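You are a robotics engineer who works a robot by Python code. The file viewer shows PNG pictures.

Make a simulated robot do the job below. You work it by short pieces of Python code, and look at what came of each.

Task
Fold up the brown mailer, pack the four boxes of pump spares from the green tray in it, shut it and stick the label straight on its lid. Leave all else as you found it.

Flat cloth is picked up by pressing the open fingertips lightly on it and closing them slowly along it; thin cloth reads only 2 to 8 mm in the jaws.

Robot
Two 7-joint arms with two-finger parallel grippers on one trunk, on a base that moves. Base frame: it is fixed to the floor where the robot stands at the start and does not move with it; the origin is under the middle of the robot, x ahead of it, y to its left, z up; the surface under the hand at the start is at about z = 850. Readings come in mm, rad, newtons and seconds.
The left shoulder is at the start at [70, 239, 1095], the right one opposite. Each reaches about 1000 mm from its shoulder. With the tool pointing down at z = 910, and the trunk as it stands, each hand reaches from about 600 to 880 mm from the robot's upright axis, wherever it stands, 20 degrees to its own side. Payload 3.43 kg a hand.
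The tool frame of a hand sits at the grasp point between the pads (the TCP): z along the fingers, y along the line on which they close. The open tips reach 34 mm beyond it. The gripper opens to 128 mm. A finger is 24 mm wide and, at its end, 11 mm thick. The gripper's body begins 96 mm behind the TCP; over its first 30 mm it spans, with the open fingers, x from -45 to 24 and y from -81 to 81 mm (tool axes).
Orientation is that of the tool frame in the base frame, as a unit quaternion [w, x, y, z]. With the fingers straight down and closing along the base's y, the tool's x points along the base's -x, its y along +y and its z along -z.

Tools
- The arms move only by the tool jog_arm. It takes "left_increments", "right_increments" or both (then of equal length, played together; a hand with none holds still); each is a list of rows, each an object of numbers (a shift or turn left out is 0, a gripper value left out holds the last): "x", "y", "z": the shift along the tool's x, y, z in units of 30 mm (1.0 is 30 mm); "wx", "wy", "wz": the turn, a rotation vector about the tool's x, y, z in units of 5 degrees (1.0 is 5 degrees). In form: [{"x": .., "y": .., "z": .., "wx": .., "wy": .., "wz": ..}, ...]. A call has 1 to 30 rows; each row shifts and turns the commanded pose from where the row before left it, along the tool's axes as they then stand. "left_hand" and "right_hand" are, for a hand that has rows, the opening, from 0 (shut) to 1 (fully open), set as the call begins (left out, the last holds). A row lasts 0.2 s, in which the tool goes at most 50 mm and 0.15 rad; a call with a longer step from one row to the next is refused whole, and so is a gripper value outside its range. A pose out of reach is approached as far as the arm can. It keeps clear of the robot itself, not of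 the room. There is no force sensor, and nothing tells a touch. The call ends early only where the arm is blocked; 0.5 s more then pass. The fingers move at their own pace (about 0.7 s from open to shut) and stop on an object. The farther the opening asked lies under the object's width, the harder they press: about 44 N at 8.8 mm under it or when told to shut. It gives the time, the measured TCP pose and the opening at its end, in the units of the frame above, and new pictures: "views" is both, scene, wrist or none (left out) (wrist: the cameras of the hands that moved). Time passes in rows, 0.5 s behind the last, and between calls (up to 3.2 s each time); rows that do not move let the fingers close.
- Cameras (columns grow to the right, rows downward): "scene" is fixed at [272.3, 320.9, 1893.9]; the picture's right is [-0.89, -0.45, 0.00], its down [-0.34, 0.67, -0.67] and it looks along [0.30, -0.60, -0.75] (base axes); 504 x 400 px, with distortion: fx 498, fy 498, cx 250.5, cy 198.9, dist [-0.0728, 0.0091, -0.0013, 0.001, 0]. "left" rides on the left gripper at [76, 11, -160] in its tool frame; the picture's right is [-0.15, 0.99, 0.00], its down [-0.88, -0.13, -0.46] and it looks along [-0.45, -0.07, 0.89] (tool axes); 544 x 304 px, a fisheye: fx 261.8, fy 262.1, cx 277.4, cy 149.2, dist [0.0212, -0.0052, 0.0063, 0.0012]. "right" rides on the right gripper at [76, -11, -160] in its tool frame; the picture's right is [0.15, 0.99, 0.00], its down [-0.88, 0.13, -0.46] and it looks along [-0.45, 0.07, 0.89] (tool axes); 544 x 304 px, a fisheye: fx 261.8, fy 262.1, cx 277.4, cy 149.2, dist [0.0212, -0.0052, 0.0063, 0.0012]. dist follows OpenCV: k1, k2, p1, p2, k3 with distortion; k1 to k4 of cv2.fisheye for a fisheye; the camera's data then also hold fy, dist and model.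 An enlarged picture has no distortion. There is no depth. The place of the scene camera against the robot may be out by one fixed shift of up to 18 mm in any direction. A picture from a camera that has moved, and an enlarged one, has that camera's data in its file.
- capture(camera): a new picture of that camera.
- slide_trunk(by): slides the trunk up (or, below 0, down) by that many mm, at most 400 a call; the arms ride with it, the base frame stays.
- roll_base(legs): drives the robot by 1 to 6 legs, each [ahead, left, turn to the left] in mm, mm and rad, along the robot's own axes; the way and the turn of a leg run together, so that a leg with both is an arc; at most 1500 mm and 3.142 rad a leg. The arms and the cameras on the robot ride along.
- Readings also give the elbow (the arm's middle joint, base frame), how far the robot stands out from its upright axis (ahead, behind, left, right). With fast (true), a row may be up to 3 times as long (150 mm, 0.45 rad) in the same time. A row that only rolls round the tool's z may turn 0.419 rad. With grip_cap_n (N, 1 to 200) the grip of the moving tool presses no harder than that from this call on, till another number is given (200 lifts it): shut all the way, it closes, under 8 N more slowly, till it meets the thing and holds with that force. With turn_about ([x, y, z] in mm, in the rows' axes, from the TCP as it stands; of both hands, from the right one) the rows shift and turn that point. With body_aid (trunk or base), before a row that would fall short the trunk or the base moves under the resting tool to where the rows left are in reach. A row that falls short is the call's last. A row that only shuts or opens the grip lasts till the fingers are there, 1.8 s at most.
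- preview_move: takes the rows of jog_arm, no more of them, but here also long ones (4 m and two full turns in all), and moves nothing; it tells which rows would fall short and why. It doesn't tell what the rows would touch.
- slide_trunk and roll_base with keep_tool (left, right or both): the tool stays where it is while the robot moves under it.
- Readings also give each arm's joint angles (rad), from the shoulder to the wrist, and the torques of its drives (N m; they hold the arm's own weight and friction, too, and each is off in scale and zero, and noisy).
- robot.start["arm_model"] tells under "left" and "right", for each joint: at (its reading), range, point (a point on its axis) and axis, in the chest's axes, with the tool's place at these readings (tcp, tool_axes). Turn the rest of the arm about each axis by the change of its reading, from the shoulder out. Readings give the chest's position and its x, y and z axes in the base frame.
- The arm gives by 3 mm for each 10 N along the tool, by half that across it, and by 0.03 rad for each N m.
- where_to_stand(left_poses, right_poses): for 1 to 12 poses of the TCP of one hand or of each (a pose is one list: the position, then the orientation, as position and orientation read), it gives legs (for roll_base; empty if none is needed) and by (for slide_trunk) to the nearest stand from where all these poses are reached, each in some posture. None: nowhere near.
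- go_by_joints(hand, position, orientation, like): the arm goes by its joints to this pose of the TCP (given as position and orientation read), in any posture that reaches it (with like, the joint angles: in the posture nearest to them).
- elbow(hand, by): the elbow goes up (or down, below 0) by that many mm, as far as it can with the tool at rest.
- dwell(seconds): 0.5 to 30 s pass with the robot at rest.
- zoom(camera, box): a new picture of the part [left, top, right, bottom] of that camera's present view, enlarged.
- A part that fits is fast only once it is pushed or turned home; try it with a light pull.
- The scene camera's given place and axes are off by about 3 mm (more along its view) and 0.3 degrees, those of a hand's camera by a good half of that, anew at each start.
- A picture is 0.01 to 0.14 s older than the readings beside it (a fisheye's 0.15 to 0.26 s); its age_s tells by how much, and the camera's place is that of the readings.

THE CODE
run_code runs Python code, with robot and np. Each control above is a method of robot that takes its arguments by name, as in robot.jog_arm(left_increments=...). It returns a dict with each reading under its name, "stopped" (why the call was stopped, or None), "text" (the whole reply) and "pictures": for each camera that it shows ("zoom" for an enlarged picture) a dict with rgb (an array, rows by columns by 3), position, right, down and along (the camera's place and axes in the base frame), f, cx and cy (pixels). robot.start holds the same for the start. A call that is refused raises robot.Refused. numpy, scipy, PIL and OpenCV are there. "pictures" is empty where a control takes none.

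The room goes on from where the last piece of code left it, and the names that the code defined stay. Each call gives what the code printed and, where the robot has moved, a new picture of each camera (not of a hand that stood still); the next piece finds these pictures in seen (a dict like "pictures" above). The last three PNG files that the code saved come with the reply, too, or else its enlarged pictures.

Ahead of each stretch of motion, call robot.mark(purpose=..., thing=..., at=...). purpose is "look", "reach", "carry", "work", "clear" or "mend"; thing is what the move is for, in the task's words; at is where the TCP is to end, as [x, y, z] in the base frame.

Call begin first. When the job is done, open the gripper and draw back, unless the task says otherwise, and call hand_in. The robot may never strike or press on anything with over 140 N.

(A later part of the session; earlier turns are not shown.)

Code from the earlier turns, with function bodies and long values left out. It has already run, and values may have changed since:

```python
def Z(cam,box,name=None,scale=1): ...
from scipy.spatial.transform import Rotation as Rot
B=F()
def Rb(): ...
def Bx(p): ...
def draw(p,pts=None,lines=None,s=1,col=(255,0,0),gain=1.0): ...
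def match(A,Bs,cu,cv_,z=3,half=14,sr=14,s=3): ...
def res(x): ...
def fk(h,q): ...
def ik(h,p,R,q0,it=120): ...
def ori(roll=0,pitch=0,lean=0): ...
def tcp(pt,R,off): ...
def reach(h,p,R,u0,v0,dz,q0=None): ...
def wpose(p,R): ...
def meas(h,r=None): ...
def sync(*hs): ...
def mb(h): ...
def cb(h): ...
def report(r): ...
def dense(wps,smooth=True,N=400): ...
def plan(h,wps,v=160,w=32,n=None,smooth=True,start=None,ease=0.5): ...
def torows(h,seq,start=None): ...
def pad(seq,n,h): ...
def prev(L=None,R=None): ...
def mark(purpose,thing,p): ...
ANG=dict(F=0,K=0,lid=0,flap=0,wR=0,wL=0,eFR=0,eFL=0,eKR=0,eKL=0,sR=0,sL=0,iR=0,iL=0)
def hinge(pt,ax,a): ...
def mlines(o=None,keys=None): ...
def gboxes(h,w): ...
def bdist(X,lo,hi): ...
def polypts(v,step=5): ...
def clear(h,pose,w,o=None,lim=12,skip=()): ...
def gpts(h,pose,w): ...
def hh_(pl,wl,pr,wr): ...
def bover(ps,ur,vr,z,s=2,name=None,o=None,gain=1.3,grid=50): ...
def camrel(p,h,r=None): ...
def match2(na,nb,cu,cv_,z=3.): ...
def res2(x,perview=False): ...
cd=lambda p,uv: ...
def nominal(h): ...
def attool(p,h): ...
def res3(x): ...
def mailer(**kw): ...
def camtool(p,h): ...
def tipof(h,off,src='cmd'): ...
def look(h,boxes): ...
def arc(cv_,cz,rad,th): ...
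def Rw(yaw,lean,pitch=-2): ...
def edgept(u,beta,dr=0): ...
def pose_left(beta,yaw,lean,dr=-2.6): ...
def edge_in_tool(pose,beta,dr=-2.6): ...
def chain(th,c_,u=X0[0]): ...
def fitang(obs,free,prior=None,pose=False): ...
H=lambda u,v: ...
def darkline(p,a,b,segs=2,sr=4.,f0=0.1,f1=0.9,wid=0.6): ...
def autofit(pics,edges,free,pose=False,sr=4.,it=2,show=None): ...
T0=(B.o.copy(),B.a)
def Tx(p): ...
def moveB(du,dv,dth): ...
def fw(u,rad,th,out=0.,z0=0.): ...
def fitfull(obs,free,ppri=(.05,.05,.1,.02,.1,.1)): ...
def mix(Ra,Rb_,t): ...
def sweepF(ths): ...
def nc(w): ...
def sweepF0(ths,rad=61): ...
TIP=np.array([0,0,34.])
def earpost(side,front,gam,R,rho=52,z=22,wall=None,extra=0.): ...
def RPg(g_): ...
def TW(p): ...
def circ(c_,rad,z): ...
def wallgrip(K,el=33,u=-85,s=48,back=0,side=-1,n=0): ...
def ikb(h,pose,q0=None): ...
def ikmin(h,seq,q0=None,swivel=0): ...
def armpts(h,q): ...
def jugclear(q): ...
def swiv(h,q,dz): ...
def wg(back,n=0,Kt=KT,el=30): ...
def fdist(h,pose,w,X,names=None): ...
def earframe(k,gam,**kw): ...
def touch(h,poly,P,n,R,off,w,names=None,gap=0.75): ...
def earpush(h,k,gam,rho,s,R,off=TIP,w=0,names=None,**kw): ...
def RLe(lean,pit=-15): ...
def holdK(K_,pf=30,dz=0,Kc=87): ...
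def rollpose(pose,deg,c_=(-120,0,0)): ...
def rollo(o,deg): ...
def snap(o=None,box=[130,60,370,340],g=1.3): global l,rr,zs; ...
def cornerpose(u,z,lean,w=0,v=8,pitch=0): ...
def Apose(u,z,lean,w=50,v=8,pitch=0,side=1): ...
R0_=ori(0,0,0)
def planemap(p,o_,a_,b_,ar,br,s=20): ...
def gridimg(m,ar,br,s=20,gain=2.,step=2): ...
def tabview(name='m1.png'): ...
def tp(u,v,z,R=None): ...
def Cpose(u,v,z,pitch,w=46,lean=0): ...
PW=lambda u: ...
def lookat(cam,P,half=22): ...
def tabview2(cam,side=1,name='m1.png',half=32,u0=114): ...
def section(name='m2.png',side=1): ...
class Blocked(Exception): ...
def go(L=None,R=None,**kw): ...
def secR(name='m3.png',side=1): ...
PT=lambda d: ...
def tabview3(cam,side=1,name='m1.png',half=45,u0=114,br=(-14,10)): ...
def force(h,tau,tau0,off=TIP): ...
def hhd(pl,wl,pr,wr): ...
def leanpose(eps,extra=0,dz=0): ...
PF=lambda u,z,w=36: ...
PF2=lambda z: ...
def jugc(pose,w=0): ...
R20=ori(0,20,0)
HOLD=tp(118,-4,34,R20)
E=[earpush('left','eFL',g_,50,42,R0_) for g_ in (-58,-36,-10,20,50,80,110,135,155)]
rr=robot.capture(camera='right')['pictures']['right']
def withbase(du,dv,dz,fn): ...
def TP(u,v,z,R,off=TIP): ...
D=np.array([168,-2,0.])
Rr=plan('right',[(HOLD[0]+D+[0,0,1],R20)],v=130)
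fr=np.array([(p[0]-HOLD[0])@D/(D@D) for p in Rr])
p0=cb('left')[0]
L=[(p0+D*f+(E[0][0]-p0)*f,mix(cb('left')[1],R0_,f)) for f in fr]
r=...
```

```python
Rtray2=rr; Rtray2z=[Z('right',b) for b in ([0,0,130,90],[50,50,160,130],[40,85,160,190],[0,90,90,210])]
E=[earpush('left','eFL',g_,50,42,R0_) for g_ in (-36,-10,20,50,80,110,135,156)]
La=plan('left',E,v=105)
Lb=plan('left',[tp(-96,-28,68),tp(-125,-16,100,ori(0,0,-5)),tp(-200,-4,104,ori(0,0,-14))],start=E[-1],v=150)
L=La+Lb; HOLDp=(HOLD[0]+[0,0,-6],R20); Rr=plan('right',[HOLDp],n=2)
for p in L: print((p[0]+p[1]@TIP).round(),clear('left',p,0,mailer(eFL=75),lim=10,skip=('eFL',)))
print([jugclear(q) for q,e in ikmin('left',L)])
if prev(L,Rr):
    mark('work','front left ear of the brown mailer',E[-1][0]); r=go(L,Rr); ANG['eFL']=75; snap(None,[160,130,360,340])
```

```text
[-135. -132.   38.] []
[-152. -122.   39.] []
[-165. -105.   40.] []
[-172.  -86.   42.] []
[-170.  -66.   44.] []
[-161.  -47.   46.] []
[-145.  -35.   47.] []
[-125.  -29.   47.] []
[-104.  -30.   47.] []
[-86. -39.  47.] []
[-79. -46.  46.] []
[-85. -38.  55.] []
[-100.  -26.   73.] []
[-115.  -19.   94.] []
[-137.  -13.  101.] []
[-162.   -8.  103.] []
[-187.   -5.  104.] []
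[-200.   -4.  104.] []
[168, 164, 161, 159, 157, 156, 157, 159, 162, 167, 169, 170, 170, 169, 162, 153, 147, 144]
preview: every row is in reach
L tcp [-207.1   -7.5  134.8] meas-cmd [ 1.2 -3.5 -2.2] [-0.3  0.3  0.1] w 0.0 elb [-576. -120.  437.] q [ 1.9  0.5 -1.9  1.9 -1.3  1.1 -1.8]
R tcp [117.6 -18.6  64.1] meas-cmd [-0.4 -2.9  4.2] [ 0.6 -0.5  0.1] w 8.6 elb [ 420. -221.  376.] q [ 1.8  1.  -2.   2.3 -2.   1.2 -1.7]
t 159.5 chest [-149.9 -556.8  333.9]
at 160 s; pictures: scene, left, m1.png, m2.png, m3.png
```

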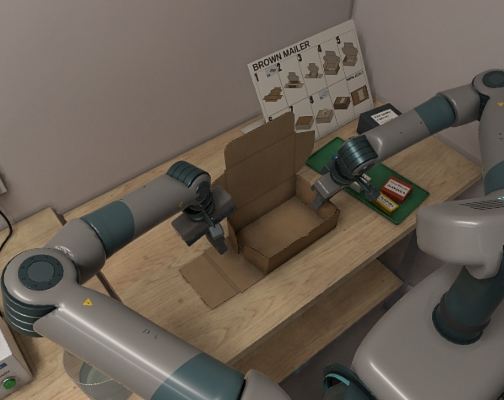

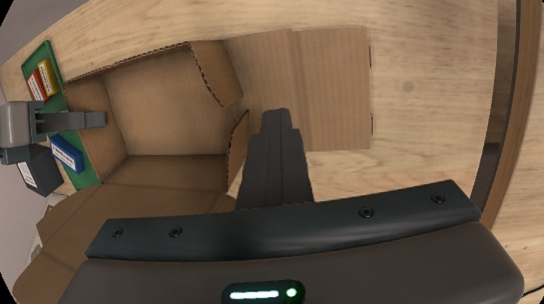

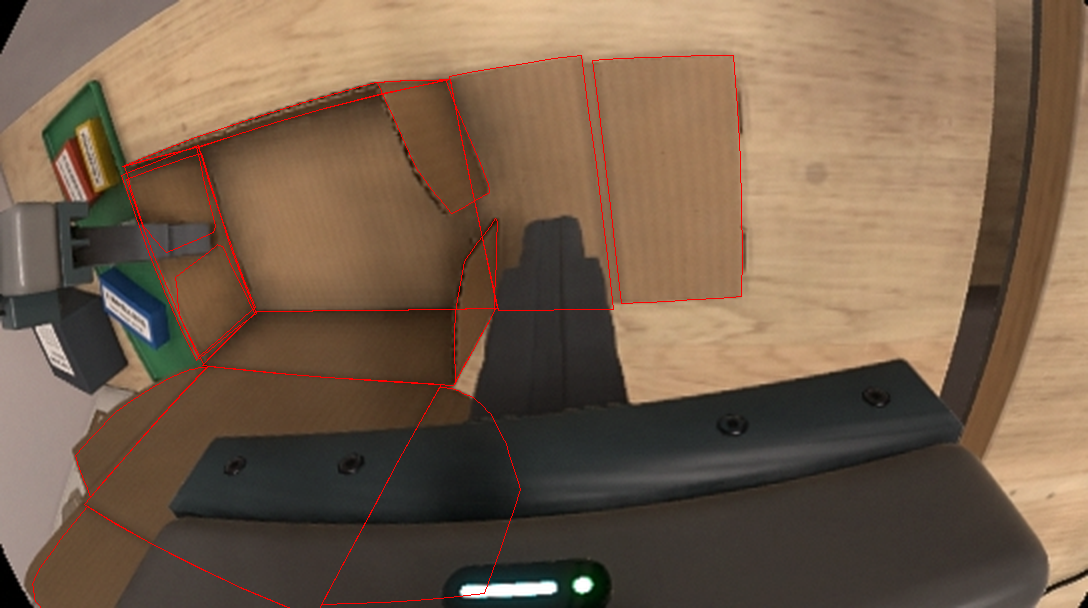

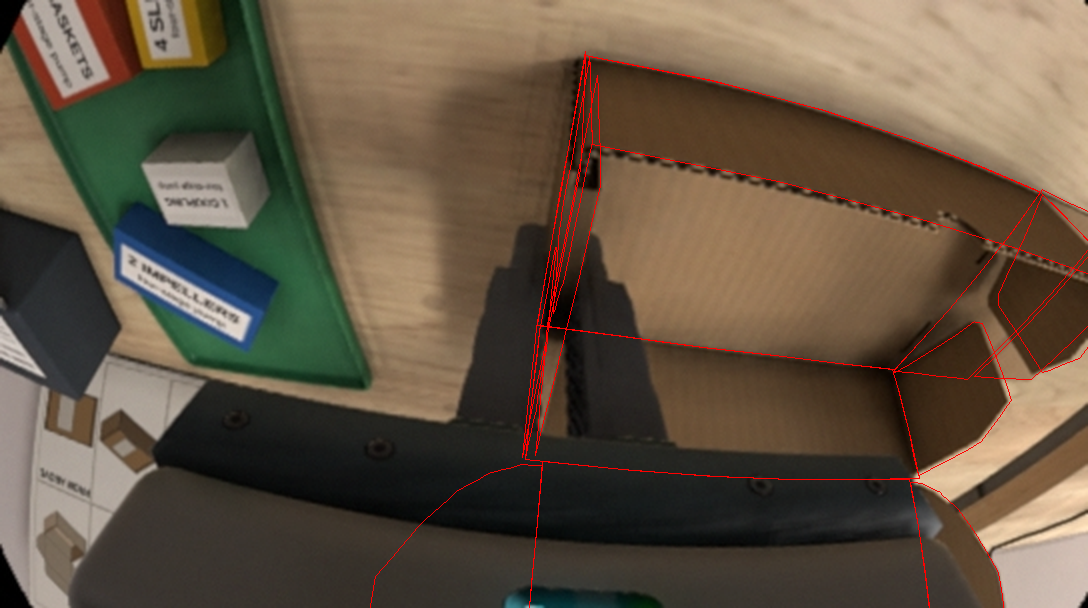

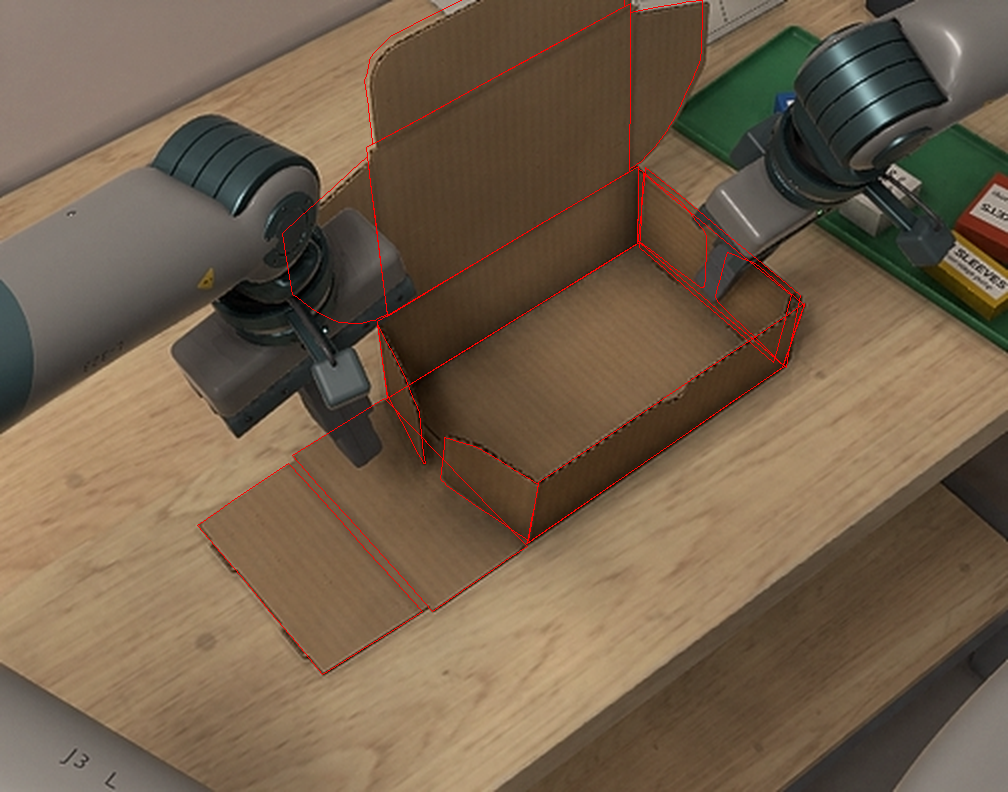

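```python
def tiltR(pose,deg): return rollpose(pose,-deg,c_=(121,0,0))
def tilto(o,deg):
    Q=Rot.from_euler('y',deg,degrees=True).as_matrix(); c_=np.array([121.,0,0]); return {k:(v-c_)@Q.T+c_ for k,v in o.items()}
def cornerL(u,z,lean,w=0,v=8,pitch=0):
    R=ori(0,pitch,-lean); return tcp([-u,v,z],R,[0,-(w/2+11),34]),R
L=plan('left',[cornerL(265,92,22),cornerL(288,62,26),cornerL(288,25,26)],v=130); n=len(L)
fr=np.clip((np.arange(n)-1)/(n-3.),0,1); fr=fr*fr*(3-2*fr); H0=(HOLD[0]+[0,0,-1],R20)
Rr=[tiltR(H0,7*f) for f in fr]
for i in range(n): print((L[i][0]+L[i][1]@[0,-11,34]).round(),round(fr[i],2),clear('left',L[i],0,tilto(mailer(),7*fr[i]),lim=15),jugc(L[i]))
print([jugclear(q) for q,e in ikmin('left',L)])
if prev(L,Rr):
    mark('reach','left side wall of the brown mailer',L[-1][0]); r=go(L,Rr); snap(tilto(mailer(),7),[130,150,330,360]); print(jugclear(r['left_joint angles']))
```

```text
[-200.   -2.  107.] 0.0 [] 193
[-222.    3.  105.] 0.0 [] 169
[-243.    6.  100.] 0.1 [] 145
[-263.    8.   93.] 0.35 [] 120
[-280.    8.   80.] 0.65 [] 94
[-288.    8.   60.] 0.9 [] 78
[-288.    8.   37.] 1.0 [] 68
[-288.    8.   25.] 1.0 [] 65
[142, 134, 121, 106, 87, 64, 45, 35]
preview: every row is in reach
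L tcp [-311.4    6.2   50.8] meas-cmd [ 1.4 -1.8  0.1] [-0.4  0.1  0.2] w 0.0 elb [-685. -182.  350.] q [ 1.7  0.8 -1.9  1.9 -1.3  0.9 -2.2]
R tcp [124.2 -18.3  64.1] meas-cmd [-1.7 -2.6 -0.7] [ 0.4 -1.   0.1] w 8.6 elb [ 443. -248.  367.] q [ 1.8  1.  -2.   2.3 -2.   1.1 -1.8]
t 162.5 chest [-151.6 -556.9  332.6]
36
at 162 s; pictures: scene, right, left, m1.png, m2.png, m3.png
```

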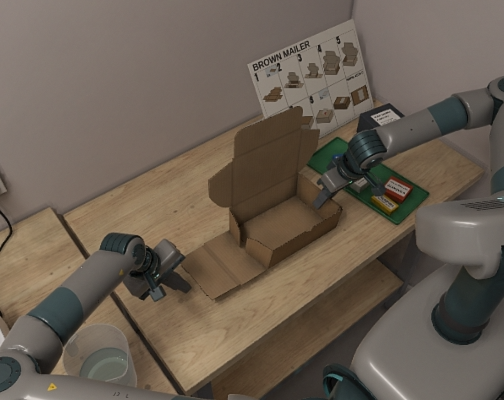

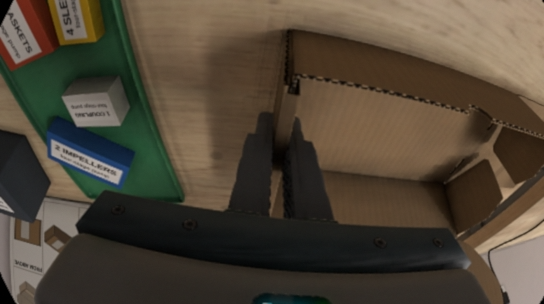

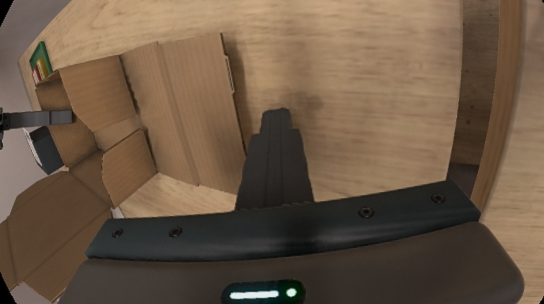

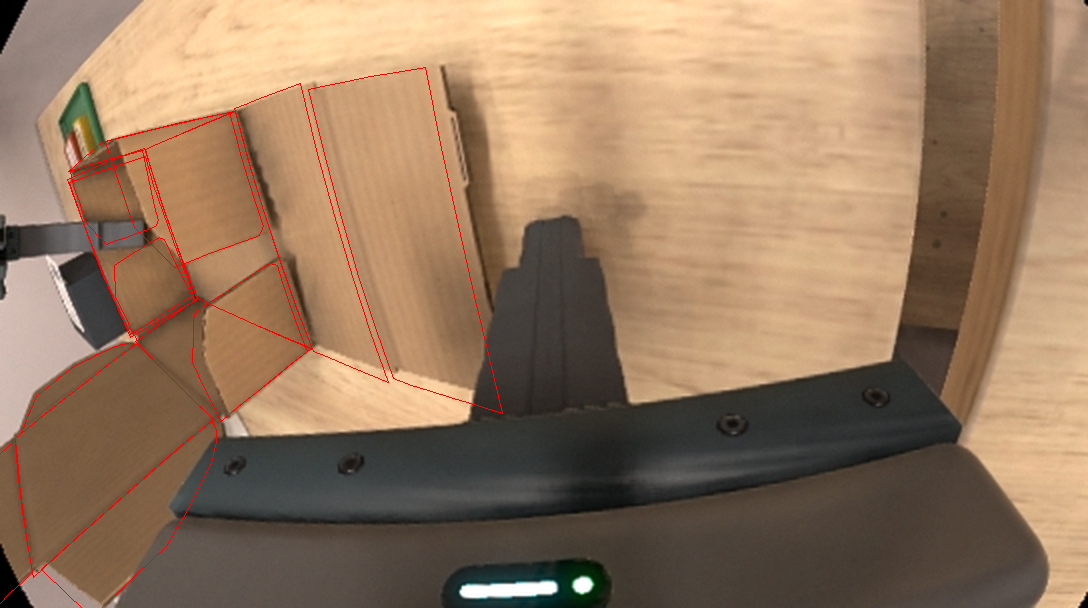

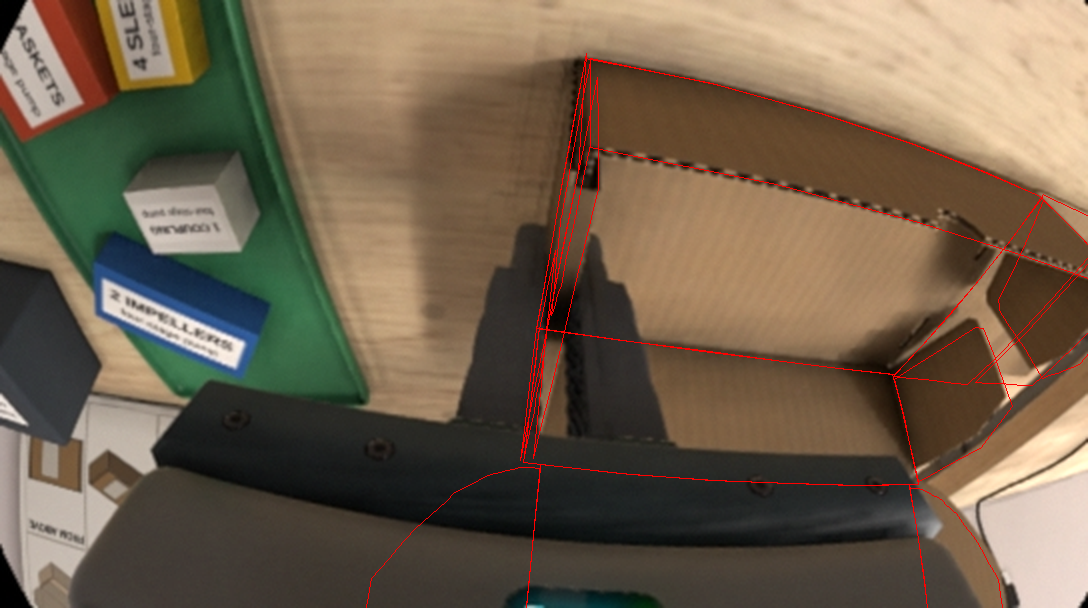

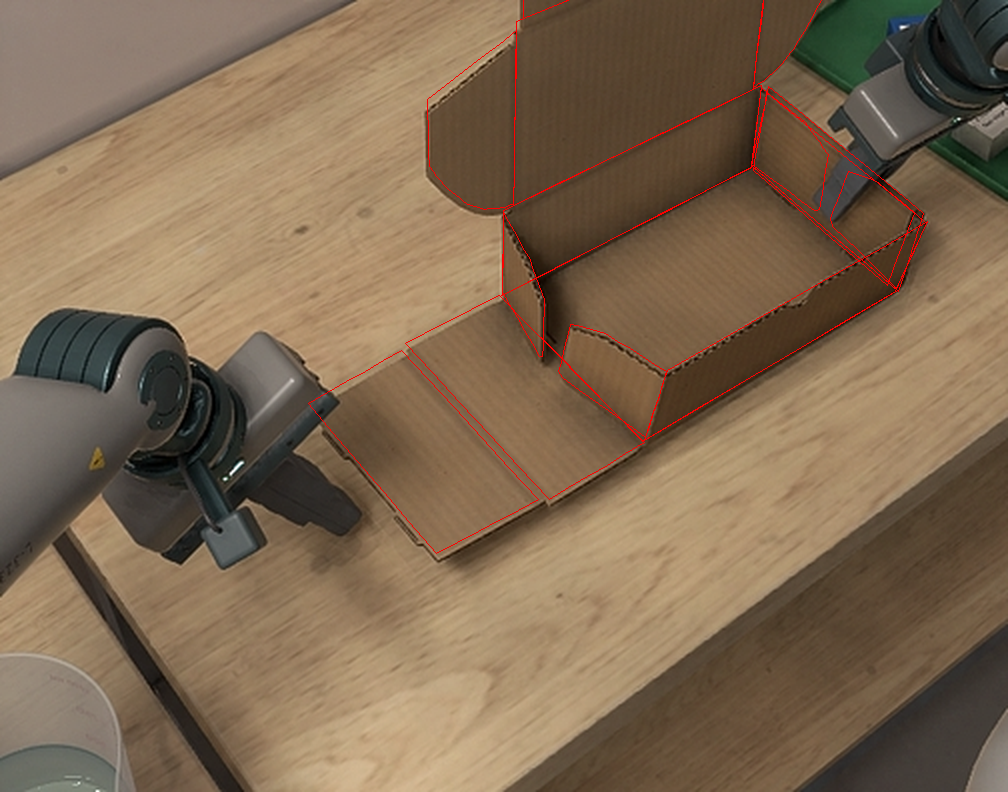

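```python
wp=[cornerL(264,22,26),cornerL(262,48,27),cornerL(249,68,29),cornerL(216,86,33),cornerL(178,100,35)]
La=plan('left',wp[:1],v=70,ease=0.3); Lb=plan('left',wp[1:],v=95,start=wp[0]); L=La+Lb; n=len(L); m_=len(La)
tl=[8.5]*m_+[8.5,8,5.5,2.5]+[0]*(n-m_-4); pz=np.clip((np.arange(n)-m_-3)/2.,0,1)
Rr=[(tiltR(H0,t_)[0]+[0,0,-6*p_],tiltR(H0,t_)[1]) for t_,p_ in zip(tl,pz)]
for i in range(n): print((L[i][0]+L[i][1]@[0,-11,34]).round(),tl[i],pz[i],jugc(L[i]))
jc=[jugclear(q) for q,e in ikmin('left',L)]; print(jc)
if min(jc)>28 and prev(L,Rr):
    mark('work','left side wall of the brown mailer',L[-1][0]); r=go(L,Rr); ANG.update(sL=52,iL=20,eFL=82,eKL=82); snap(None,[160,130,360,340])
```

```text
[-280.    8.   24.] 8.5 0.0 71
[-272.    8.   23.] 8.5 0.0 77
[-264.    8.   22.] 8.5 0.0 83
[-264.    8.   31.] 8.5 0.0 85
[-262.    8.   49.] 8 0.0 92
[-252.    8.   65.] 5.5 0.0 100
[-237.    8.   76.] 2.5 0.0 110
[-221.    8.   84.] 0 0.5 120
[-204.    8.   91.] 0 1.0 131
[-187.    8.   97.] 0 1.0 144
[-178.    8.  100.] 0 1.0 150
[35, 36, 36, 42, 55, 64, 69, 72, 76, 79, 81]
preview: every row is in reach
L tcp [-206.5    6.5  120.3] meas-cmd [-0.  -1.5 -1.2] [-0.4  0.4  0.2] w 0.0 elb [-641. -145.  374.] q [ 1.7  0.7 -1.8  1.9 -1.3  0.8 -2. ]
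R tcp [118.8 -18.3  64.1] meas-cmd [ 0.8 -2.7  5.2] [ 0.6 -0.3 -0.1] w 8.6 elb [ 418. -221.  378.] q [ 1.8  0.9 -2.   2.3 -2.   1.2 -1.7]
t 165.2 chest [-150.8 -557.4  334.7]
at 165 s; pictures: scene, right, left, m1.png, m2.png, m3.png
```

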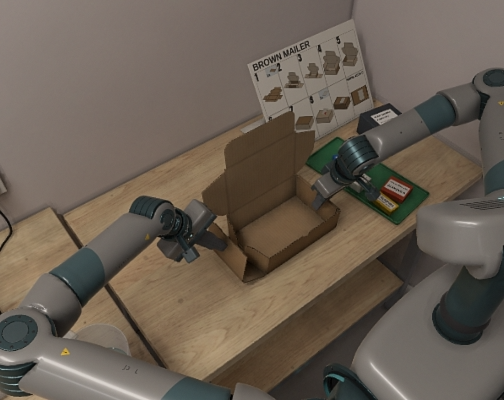

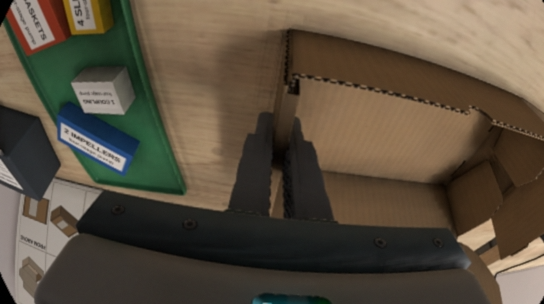

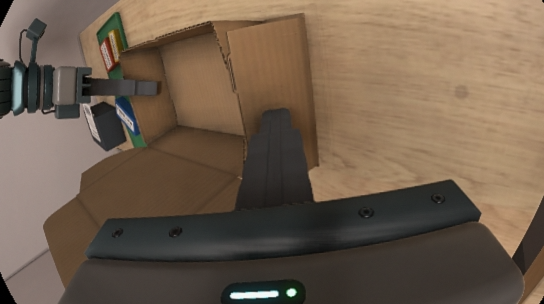

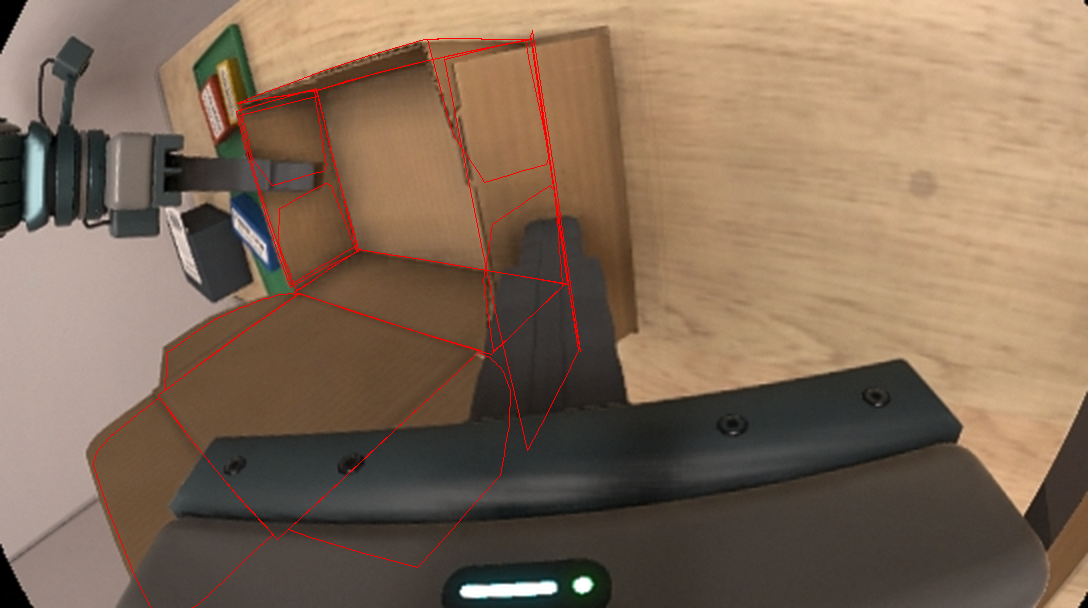

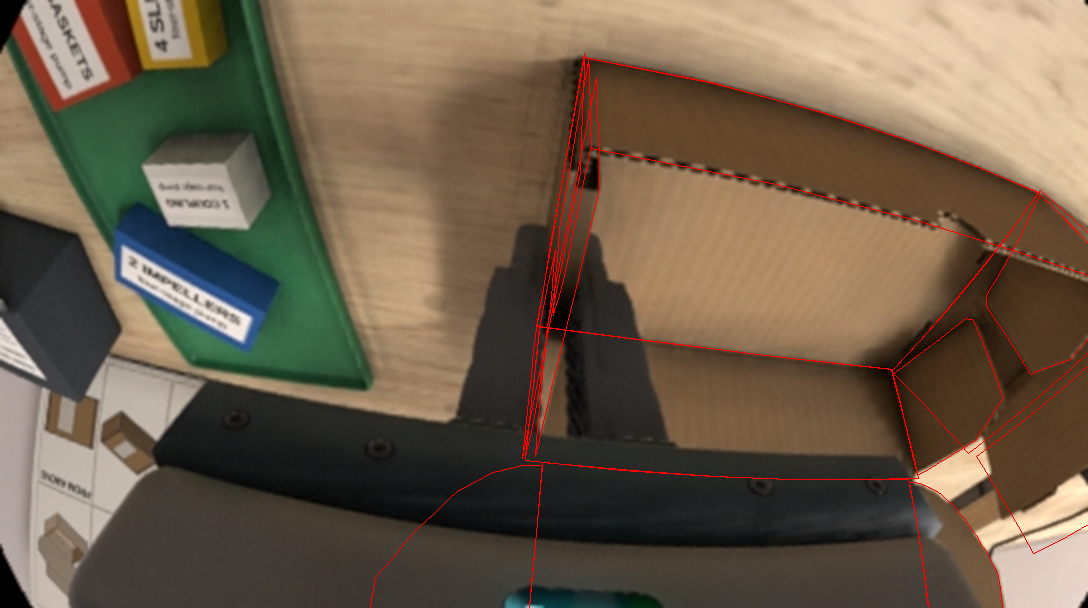

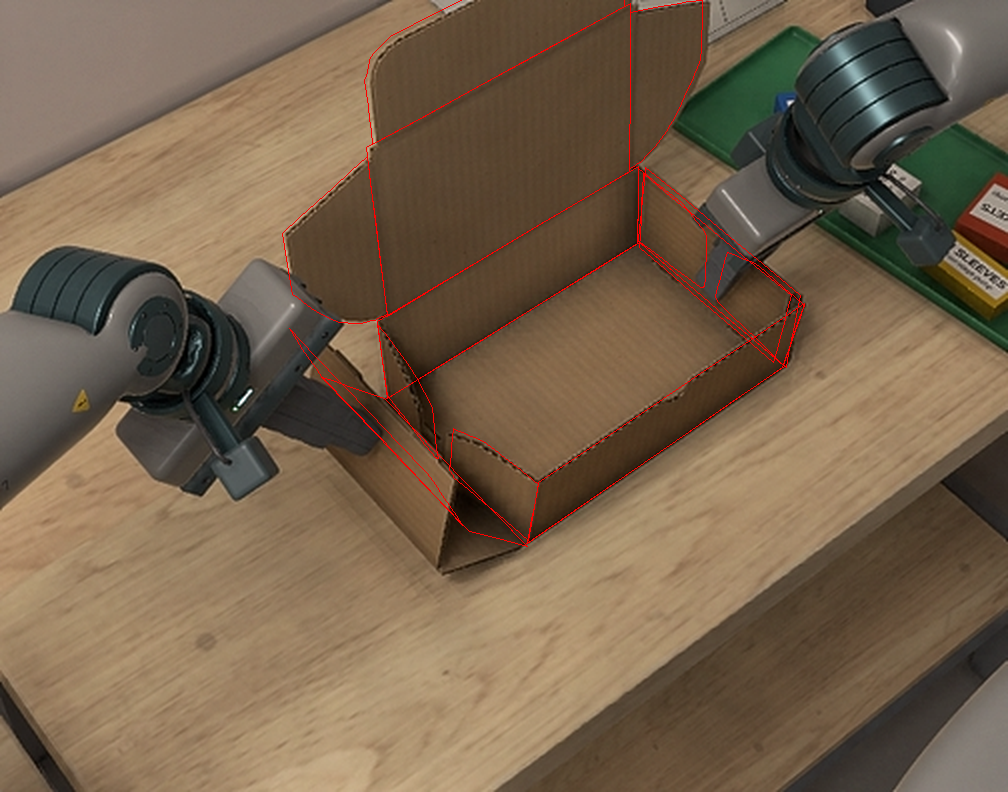

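```python
ANG.update(sL=3,iL=30,eFL=75,eKL=75)
Rk=lambda p_: ori(0,p_,0)
EF=[earpush('left','eFL',g_,52,40,Rk(0)) for g_ in (85,115,145,165,175)]
EK=[earpush('left','eKL',g_,52,36,Rk(p_)) for g_,p_ in ((85,8),(115,14),(145,18),(165,20),(175,20))]
L1=plan('left',[cornerL(186,118,33),cornerL(180,134,26),tp(-160,-8,112,ori(0,0,-10)),tp(-156,-22,70,ori(0,0,-2)),tp(-150,-26,46)],v=120,w=35)
L2=plan('left',EF,start=L1[-1],v=120)
L3=plan('left',[EF[2],EF[1],tp(-143,-18,44,Rk(2)),tp(-149,8,42,Rk(5))]+EK,start=EF[-1],v=135)
L4=plan('left',[EK[2],tp(-112,22,58,Rk(12)),tp(-150,12,88,ori(0,5,-8)),tp(-205,8,98,ori(0,0,-18))],start=EK[-1],v=150)
for seq in (L1,L2,L3,L4):
    for p in seq: print((p[0]+p[1]@TIP).round(),clear('left',p,0,mailer(eFL=85,eKL=85),lim=6,skip=()),hhd(p,0,mb('right'),9)[0])
    print()
print([jugclear(q) for q,e in ikmin('left',L1+L2+L3+L4)])
```

```text
[-193.    8.  103.] [] 243.1
[-194.    8.  122.] [] 240.6
[-187.    7.  128.] [] 231.6
[-172.    1.  122.] [] 209.1
[-161.   -7.  114.] [] 180.4
[-158.  -15.   97.] [] 163.1
[-157.  -21.   76.] [] 150.4
[-153.  -25.   56.] [] 140.7
[-150.  -26.   46.] [] 136.0

[-141.  -30.   45.] [('eFL', 'f-1', 2.6)] 126.8
[-121.  -26.   46.] [('eFL', 'f+0', -2.4)] 107.1
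[-101.  -28.   46.] [('eFL', 'f+1', 4.1)] 87.3
[-84. -38.  45.] [] 69.8
[-71. -53.  43.] [] 57.1
[-67. -62.  42.] [] 53.2

[-73. -51.  43.] [] 58.7
[-91. -33.  45.] [] 76.8
[-115.  -25.   46.] [('eFL', 'f+0', -3.8)] 100.9
[-140.  -20.   44.] [('eFL', 'f-1', 1.9)] 126.2
[-149.    5.   42.] [] 134.9
[-140.   30.   41.] [('eKL', 'f-1', 1.0)] 126.2
[-116.   26.   42.] [('eKL', 'f+0', -4.8)] 101.9
[-91.  33.  41.] [] 77.2
[-72.  51.  39.] [] 58.4
[-67.  63.  38.] [] 53.2

[-73.  51.  39.] [] 59.2
[-91.  32.  43.] [] 76.9
[-111.   22.   57.] [('eKL', 'f+0', 0.3)] 96.8
[-129.   17.   73.] [('eKL', 'f-0', 2.5)] 122.7
[-148.   12.   87.] [] 152.7
[-170.   10.   93.] [] 187.3
[-193.    9.   97.] [] 221.7
[-205.    8.   98.] [] 238.6

[91, 119, 137, 149, 159, 163, 163, 160, 158, 159, 161, 165, 170, 175, 177, 174, 168, 162, 160, 159, 161, 173, 181, 185, 184, 184, 182, 180, 172, 164, 154, 145, 139]
at 165 s; pictures: none, as the robot has not moved
```

```python
L1a=plan('left',[cornerL(188,116,33),cornerL(184,134,27),tp(-160,-8,116,ori(0,0,-10))],v=90,w=35)
mark('mend','left ears of the brown mailer',L1a[-1][0]); r=go(L1a); snap(None,[160,130,360,340])
```

```text
L tcp [-163.4   -9.5  149.6] meas-cmd [ 2.5 -1.5  0.1] [-0.5  0.3  0.4] w 0.0 elb [-523. -101.  460.] q [ 1.9  0.4 -1.9  1.9 -1.3  1.1 -1.8]
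R tcp [117.4 -18.1  64.5] meas-cmd [-0.6 -2.5  5.6] [ 0.7 -0.5  0. ] w 8.6 elb [ 417. -219.  378.] q [ 1.8  0.9 -2.   2.3 -2.   1.2 -1.7]
t 167.0 chest [-150.  -558.1  330.9]
at 167 s; pictures: scene, left, m1.png, m2.png, m3.png
```

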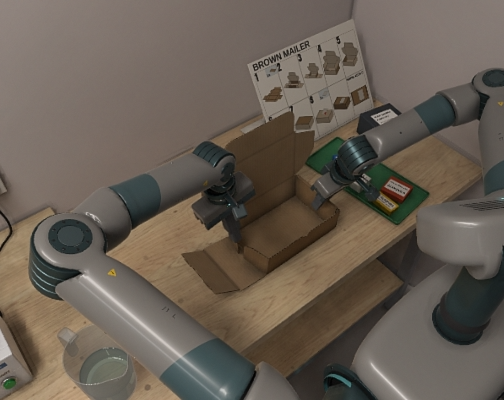

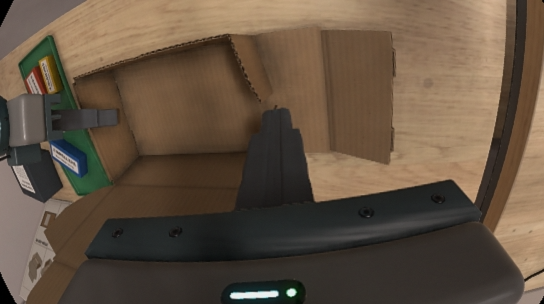

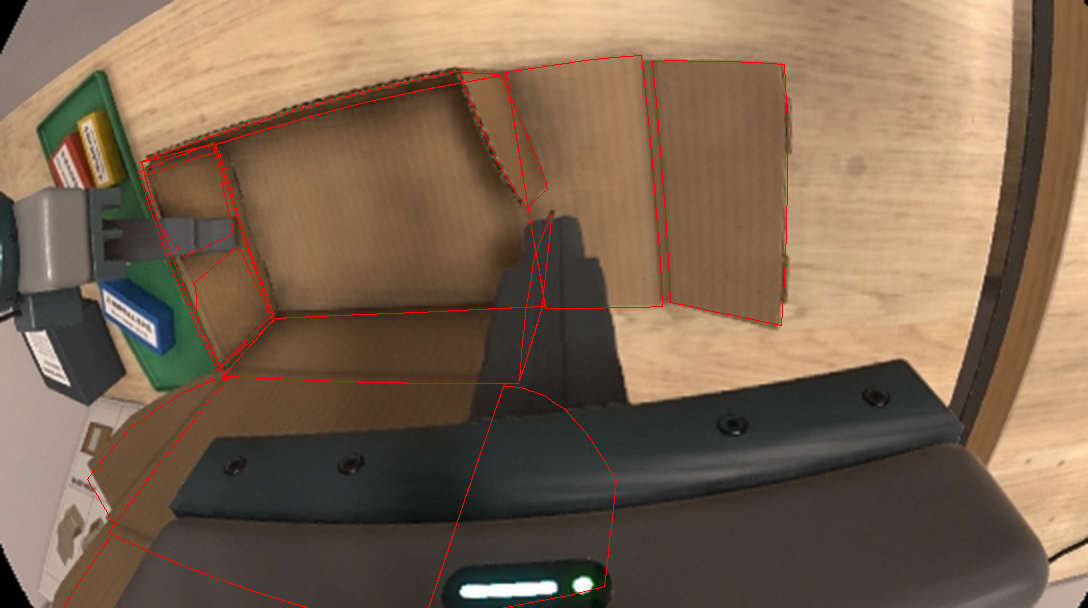

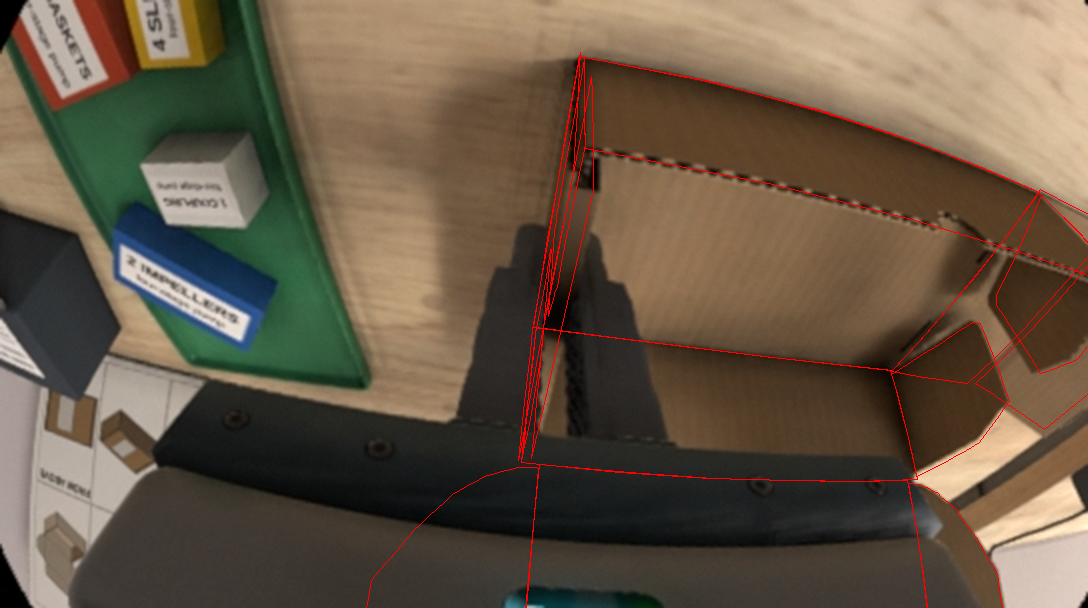

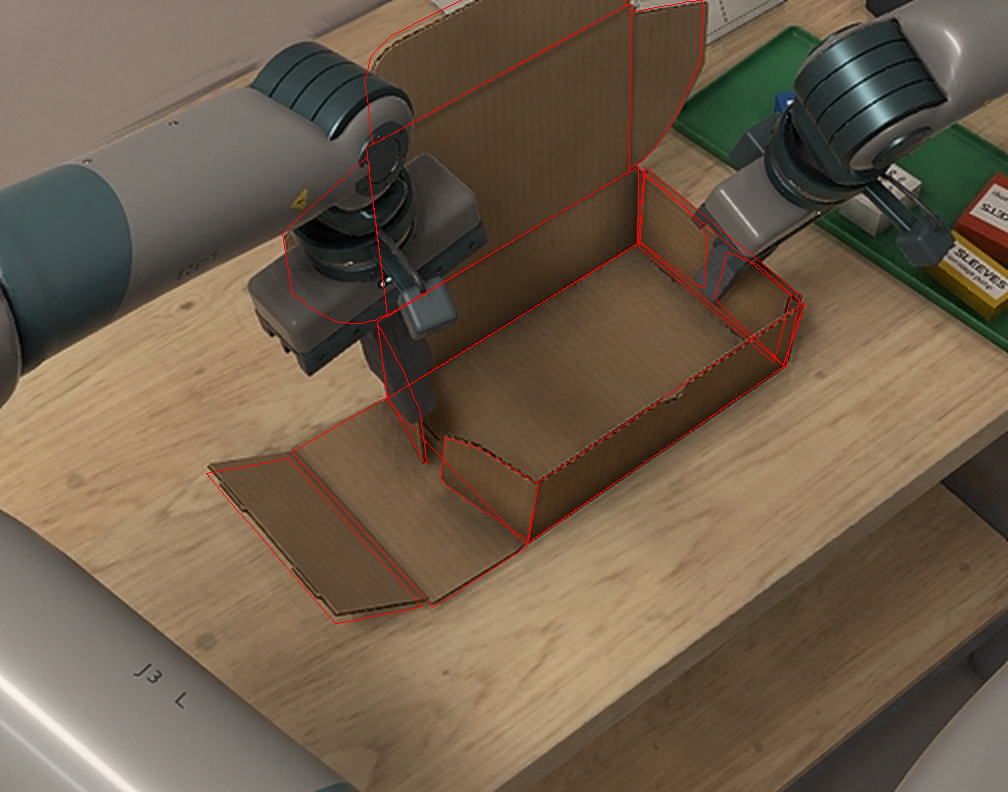

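```python
ANG.update(sL=4,iL=33)
La=plan('left',[tp(-156,-22,70,ori(0,0,-2)),tp(-148,-28,47)]+EF[1:],v=125,w=35)
Lb=plan('left',[EF[2],EF[1],tp(-143,-18,44,Rk(2)),tp(-150,10,42,Rk(5))],start=EF[-1],v=135)
L=La+[EF[-1]]+Lb
if prev(L):
    mark('mend','front left ear of the brown mailer',EF[-1][0]); r=go(L); snap(mailer(eFL=85),[160,130,360,340])
```

```text
preview: every row is in reach
L tcp [-147.9    5.    76.3] meas-cmd [ 2.1 -2.   0.4] [-0.5  0.1  0.4] w 0.0 elb [-452.  -79.  446.] q [ 1.9  0.2 -2.   1.8 -1.4  1.1 -1.6]
R tcp [118.4 -16.2  63.7] meas-cmd [ 0.4 -0.6  4.8] [ 0.5 -0.5 -1. ] w 8.7 elb [ 418. -220.  379.] q [ 1.8  0.9 -2.   2.3 -2.   1.2 -1.7]
t 170.6 chest [-149.8 -557.6  335.1]
at 171 s; pictures: scene, left, m1.png, m2.png, m3.png
```

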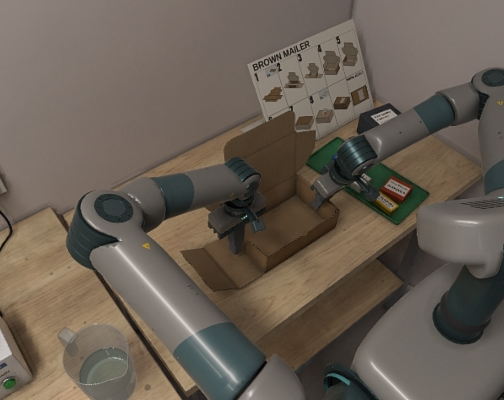

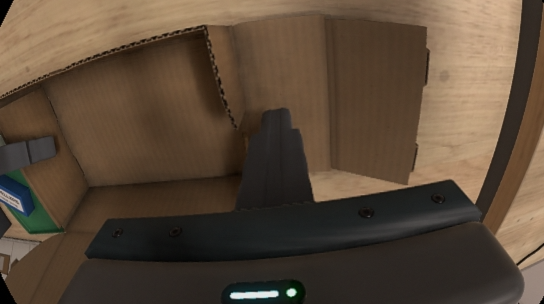

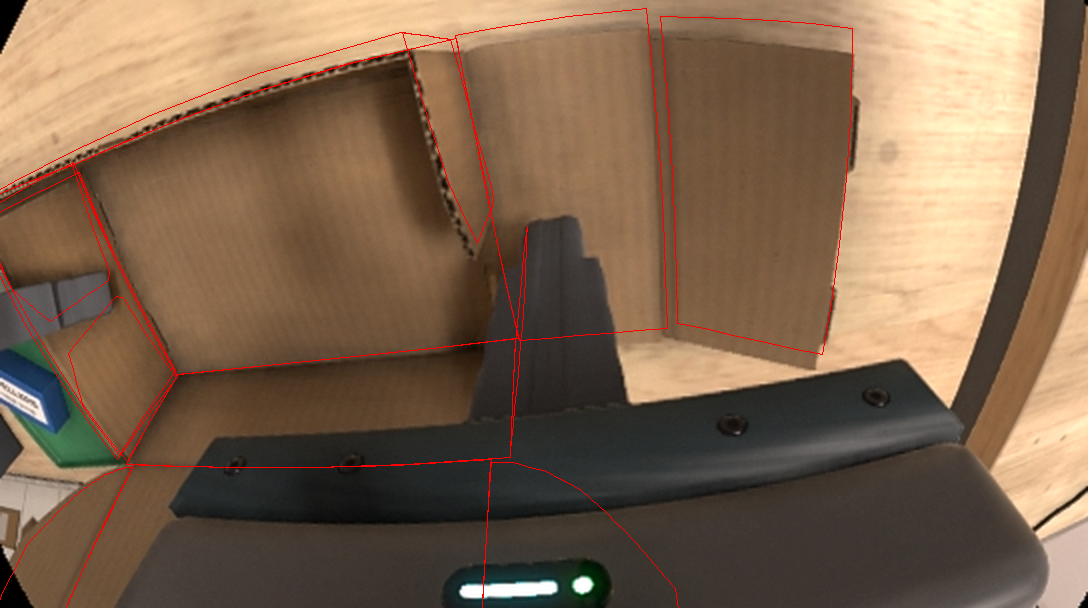

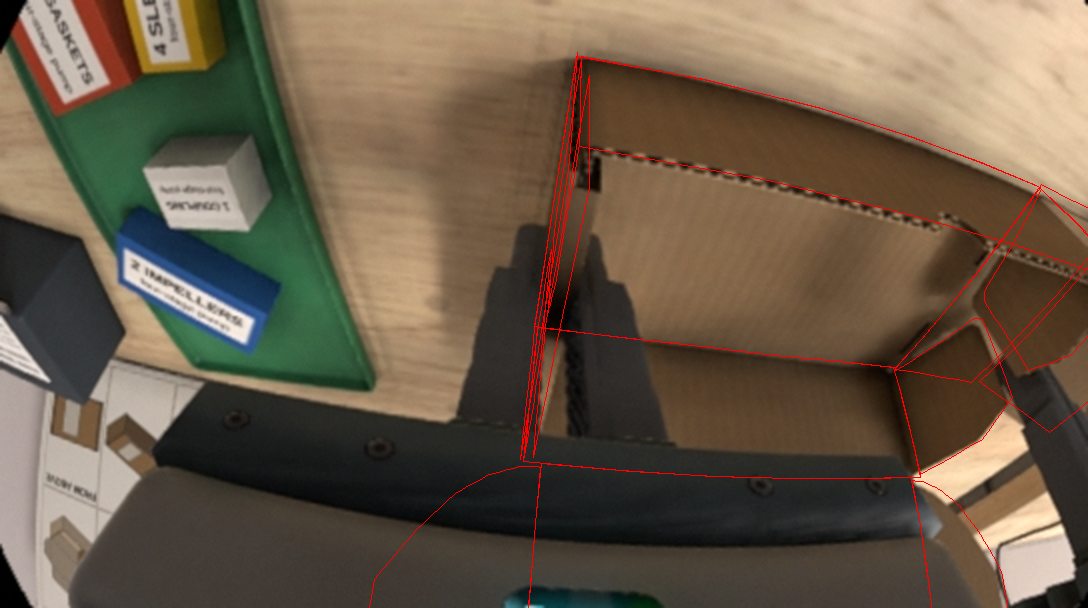

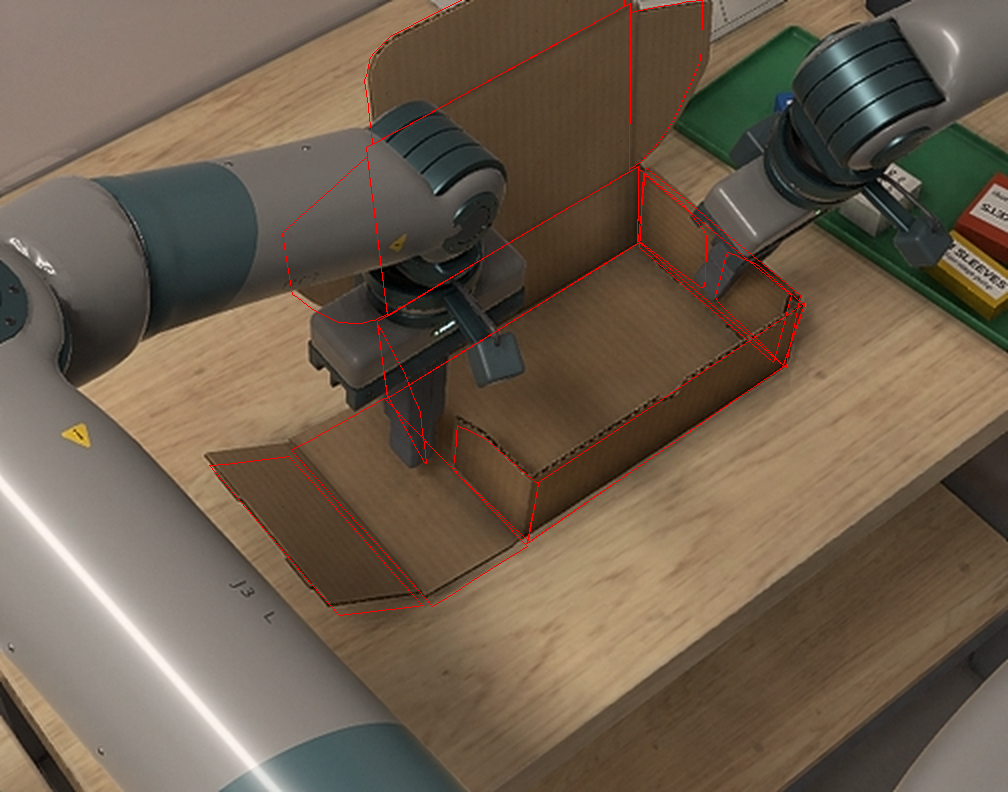

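```python
zz=lookat('left',[-130,15,45],40); draw(zz,s=2,gain=2.0,lines=mlines(mailer(eFL=86))).save('m1.png')
zz=lookat('right',[-130,15,45],45); draw(zz,s=2,gain=2.2,lines=mlines(mailer(eFL=86))).save('m2.png')
zz=lookat('scene',[-130,15,45],25); draw(zz,s=2,gain=2.0).save('m3.png')
```

```text
at 171 s; pictures: m1.png, m2.png, m3.png
```

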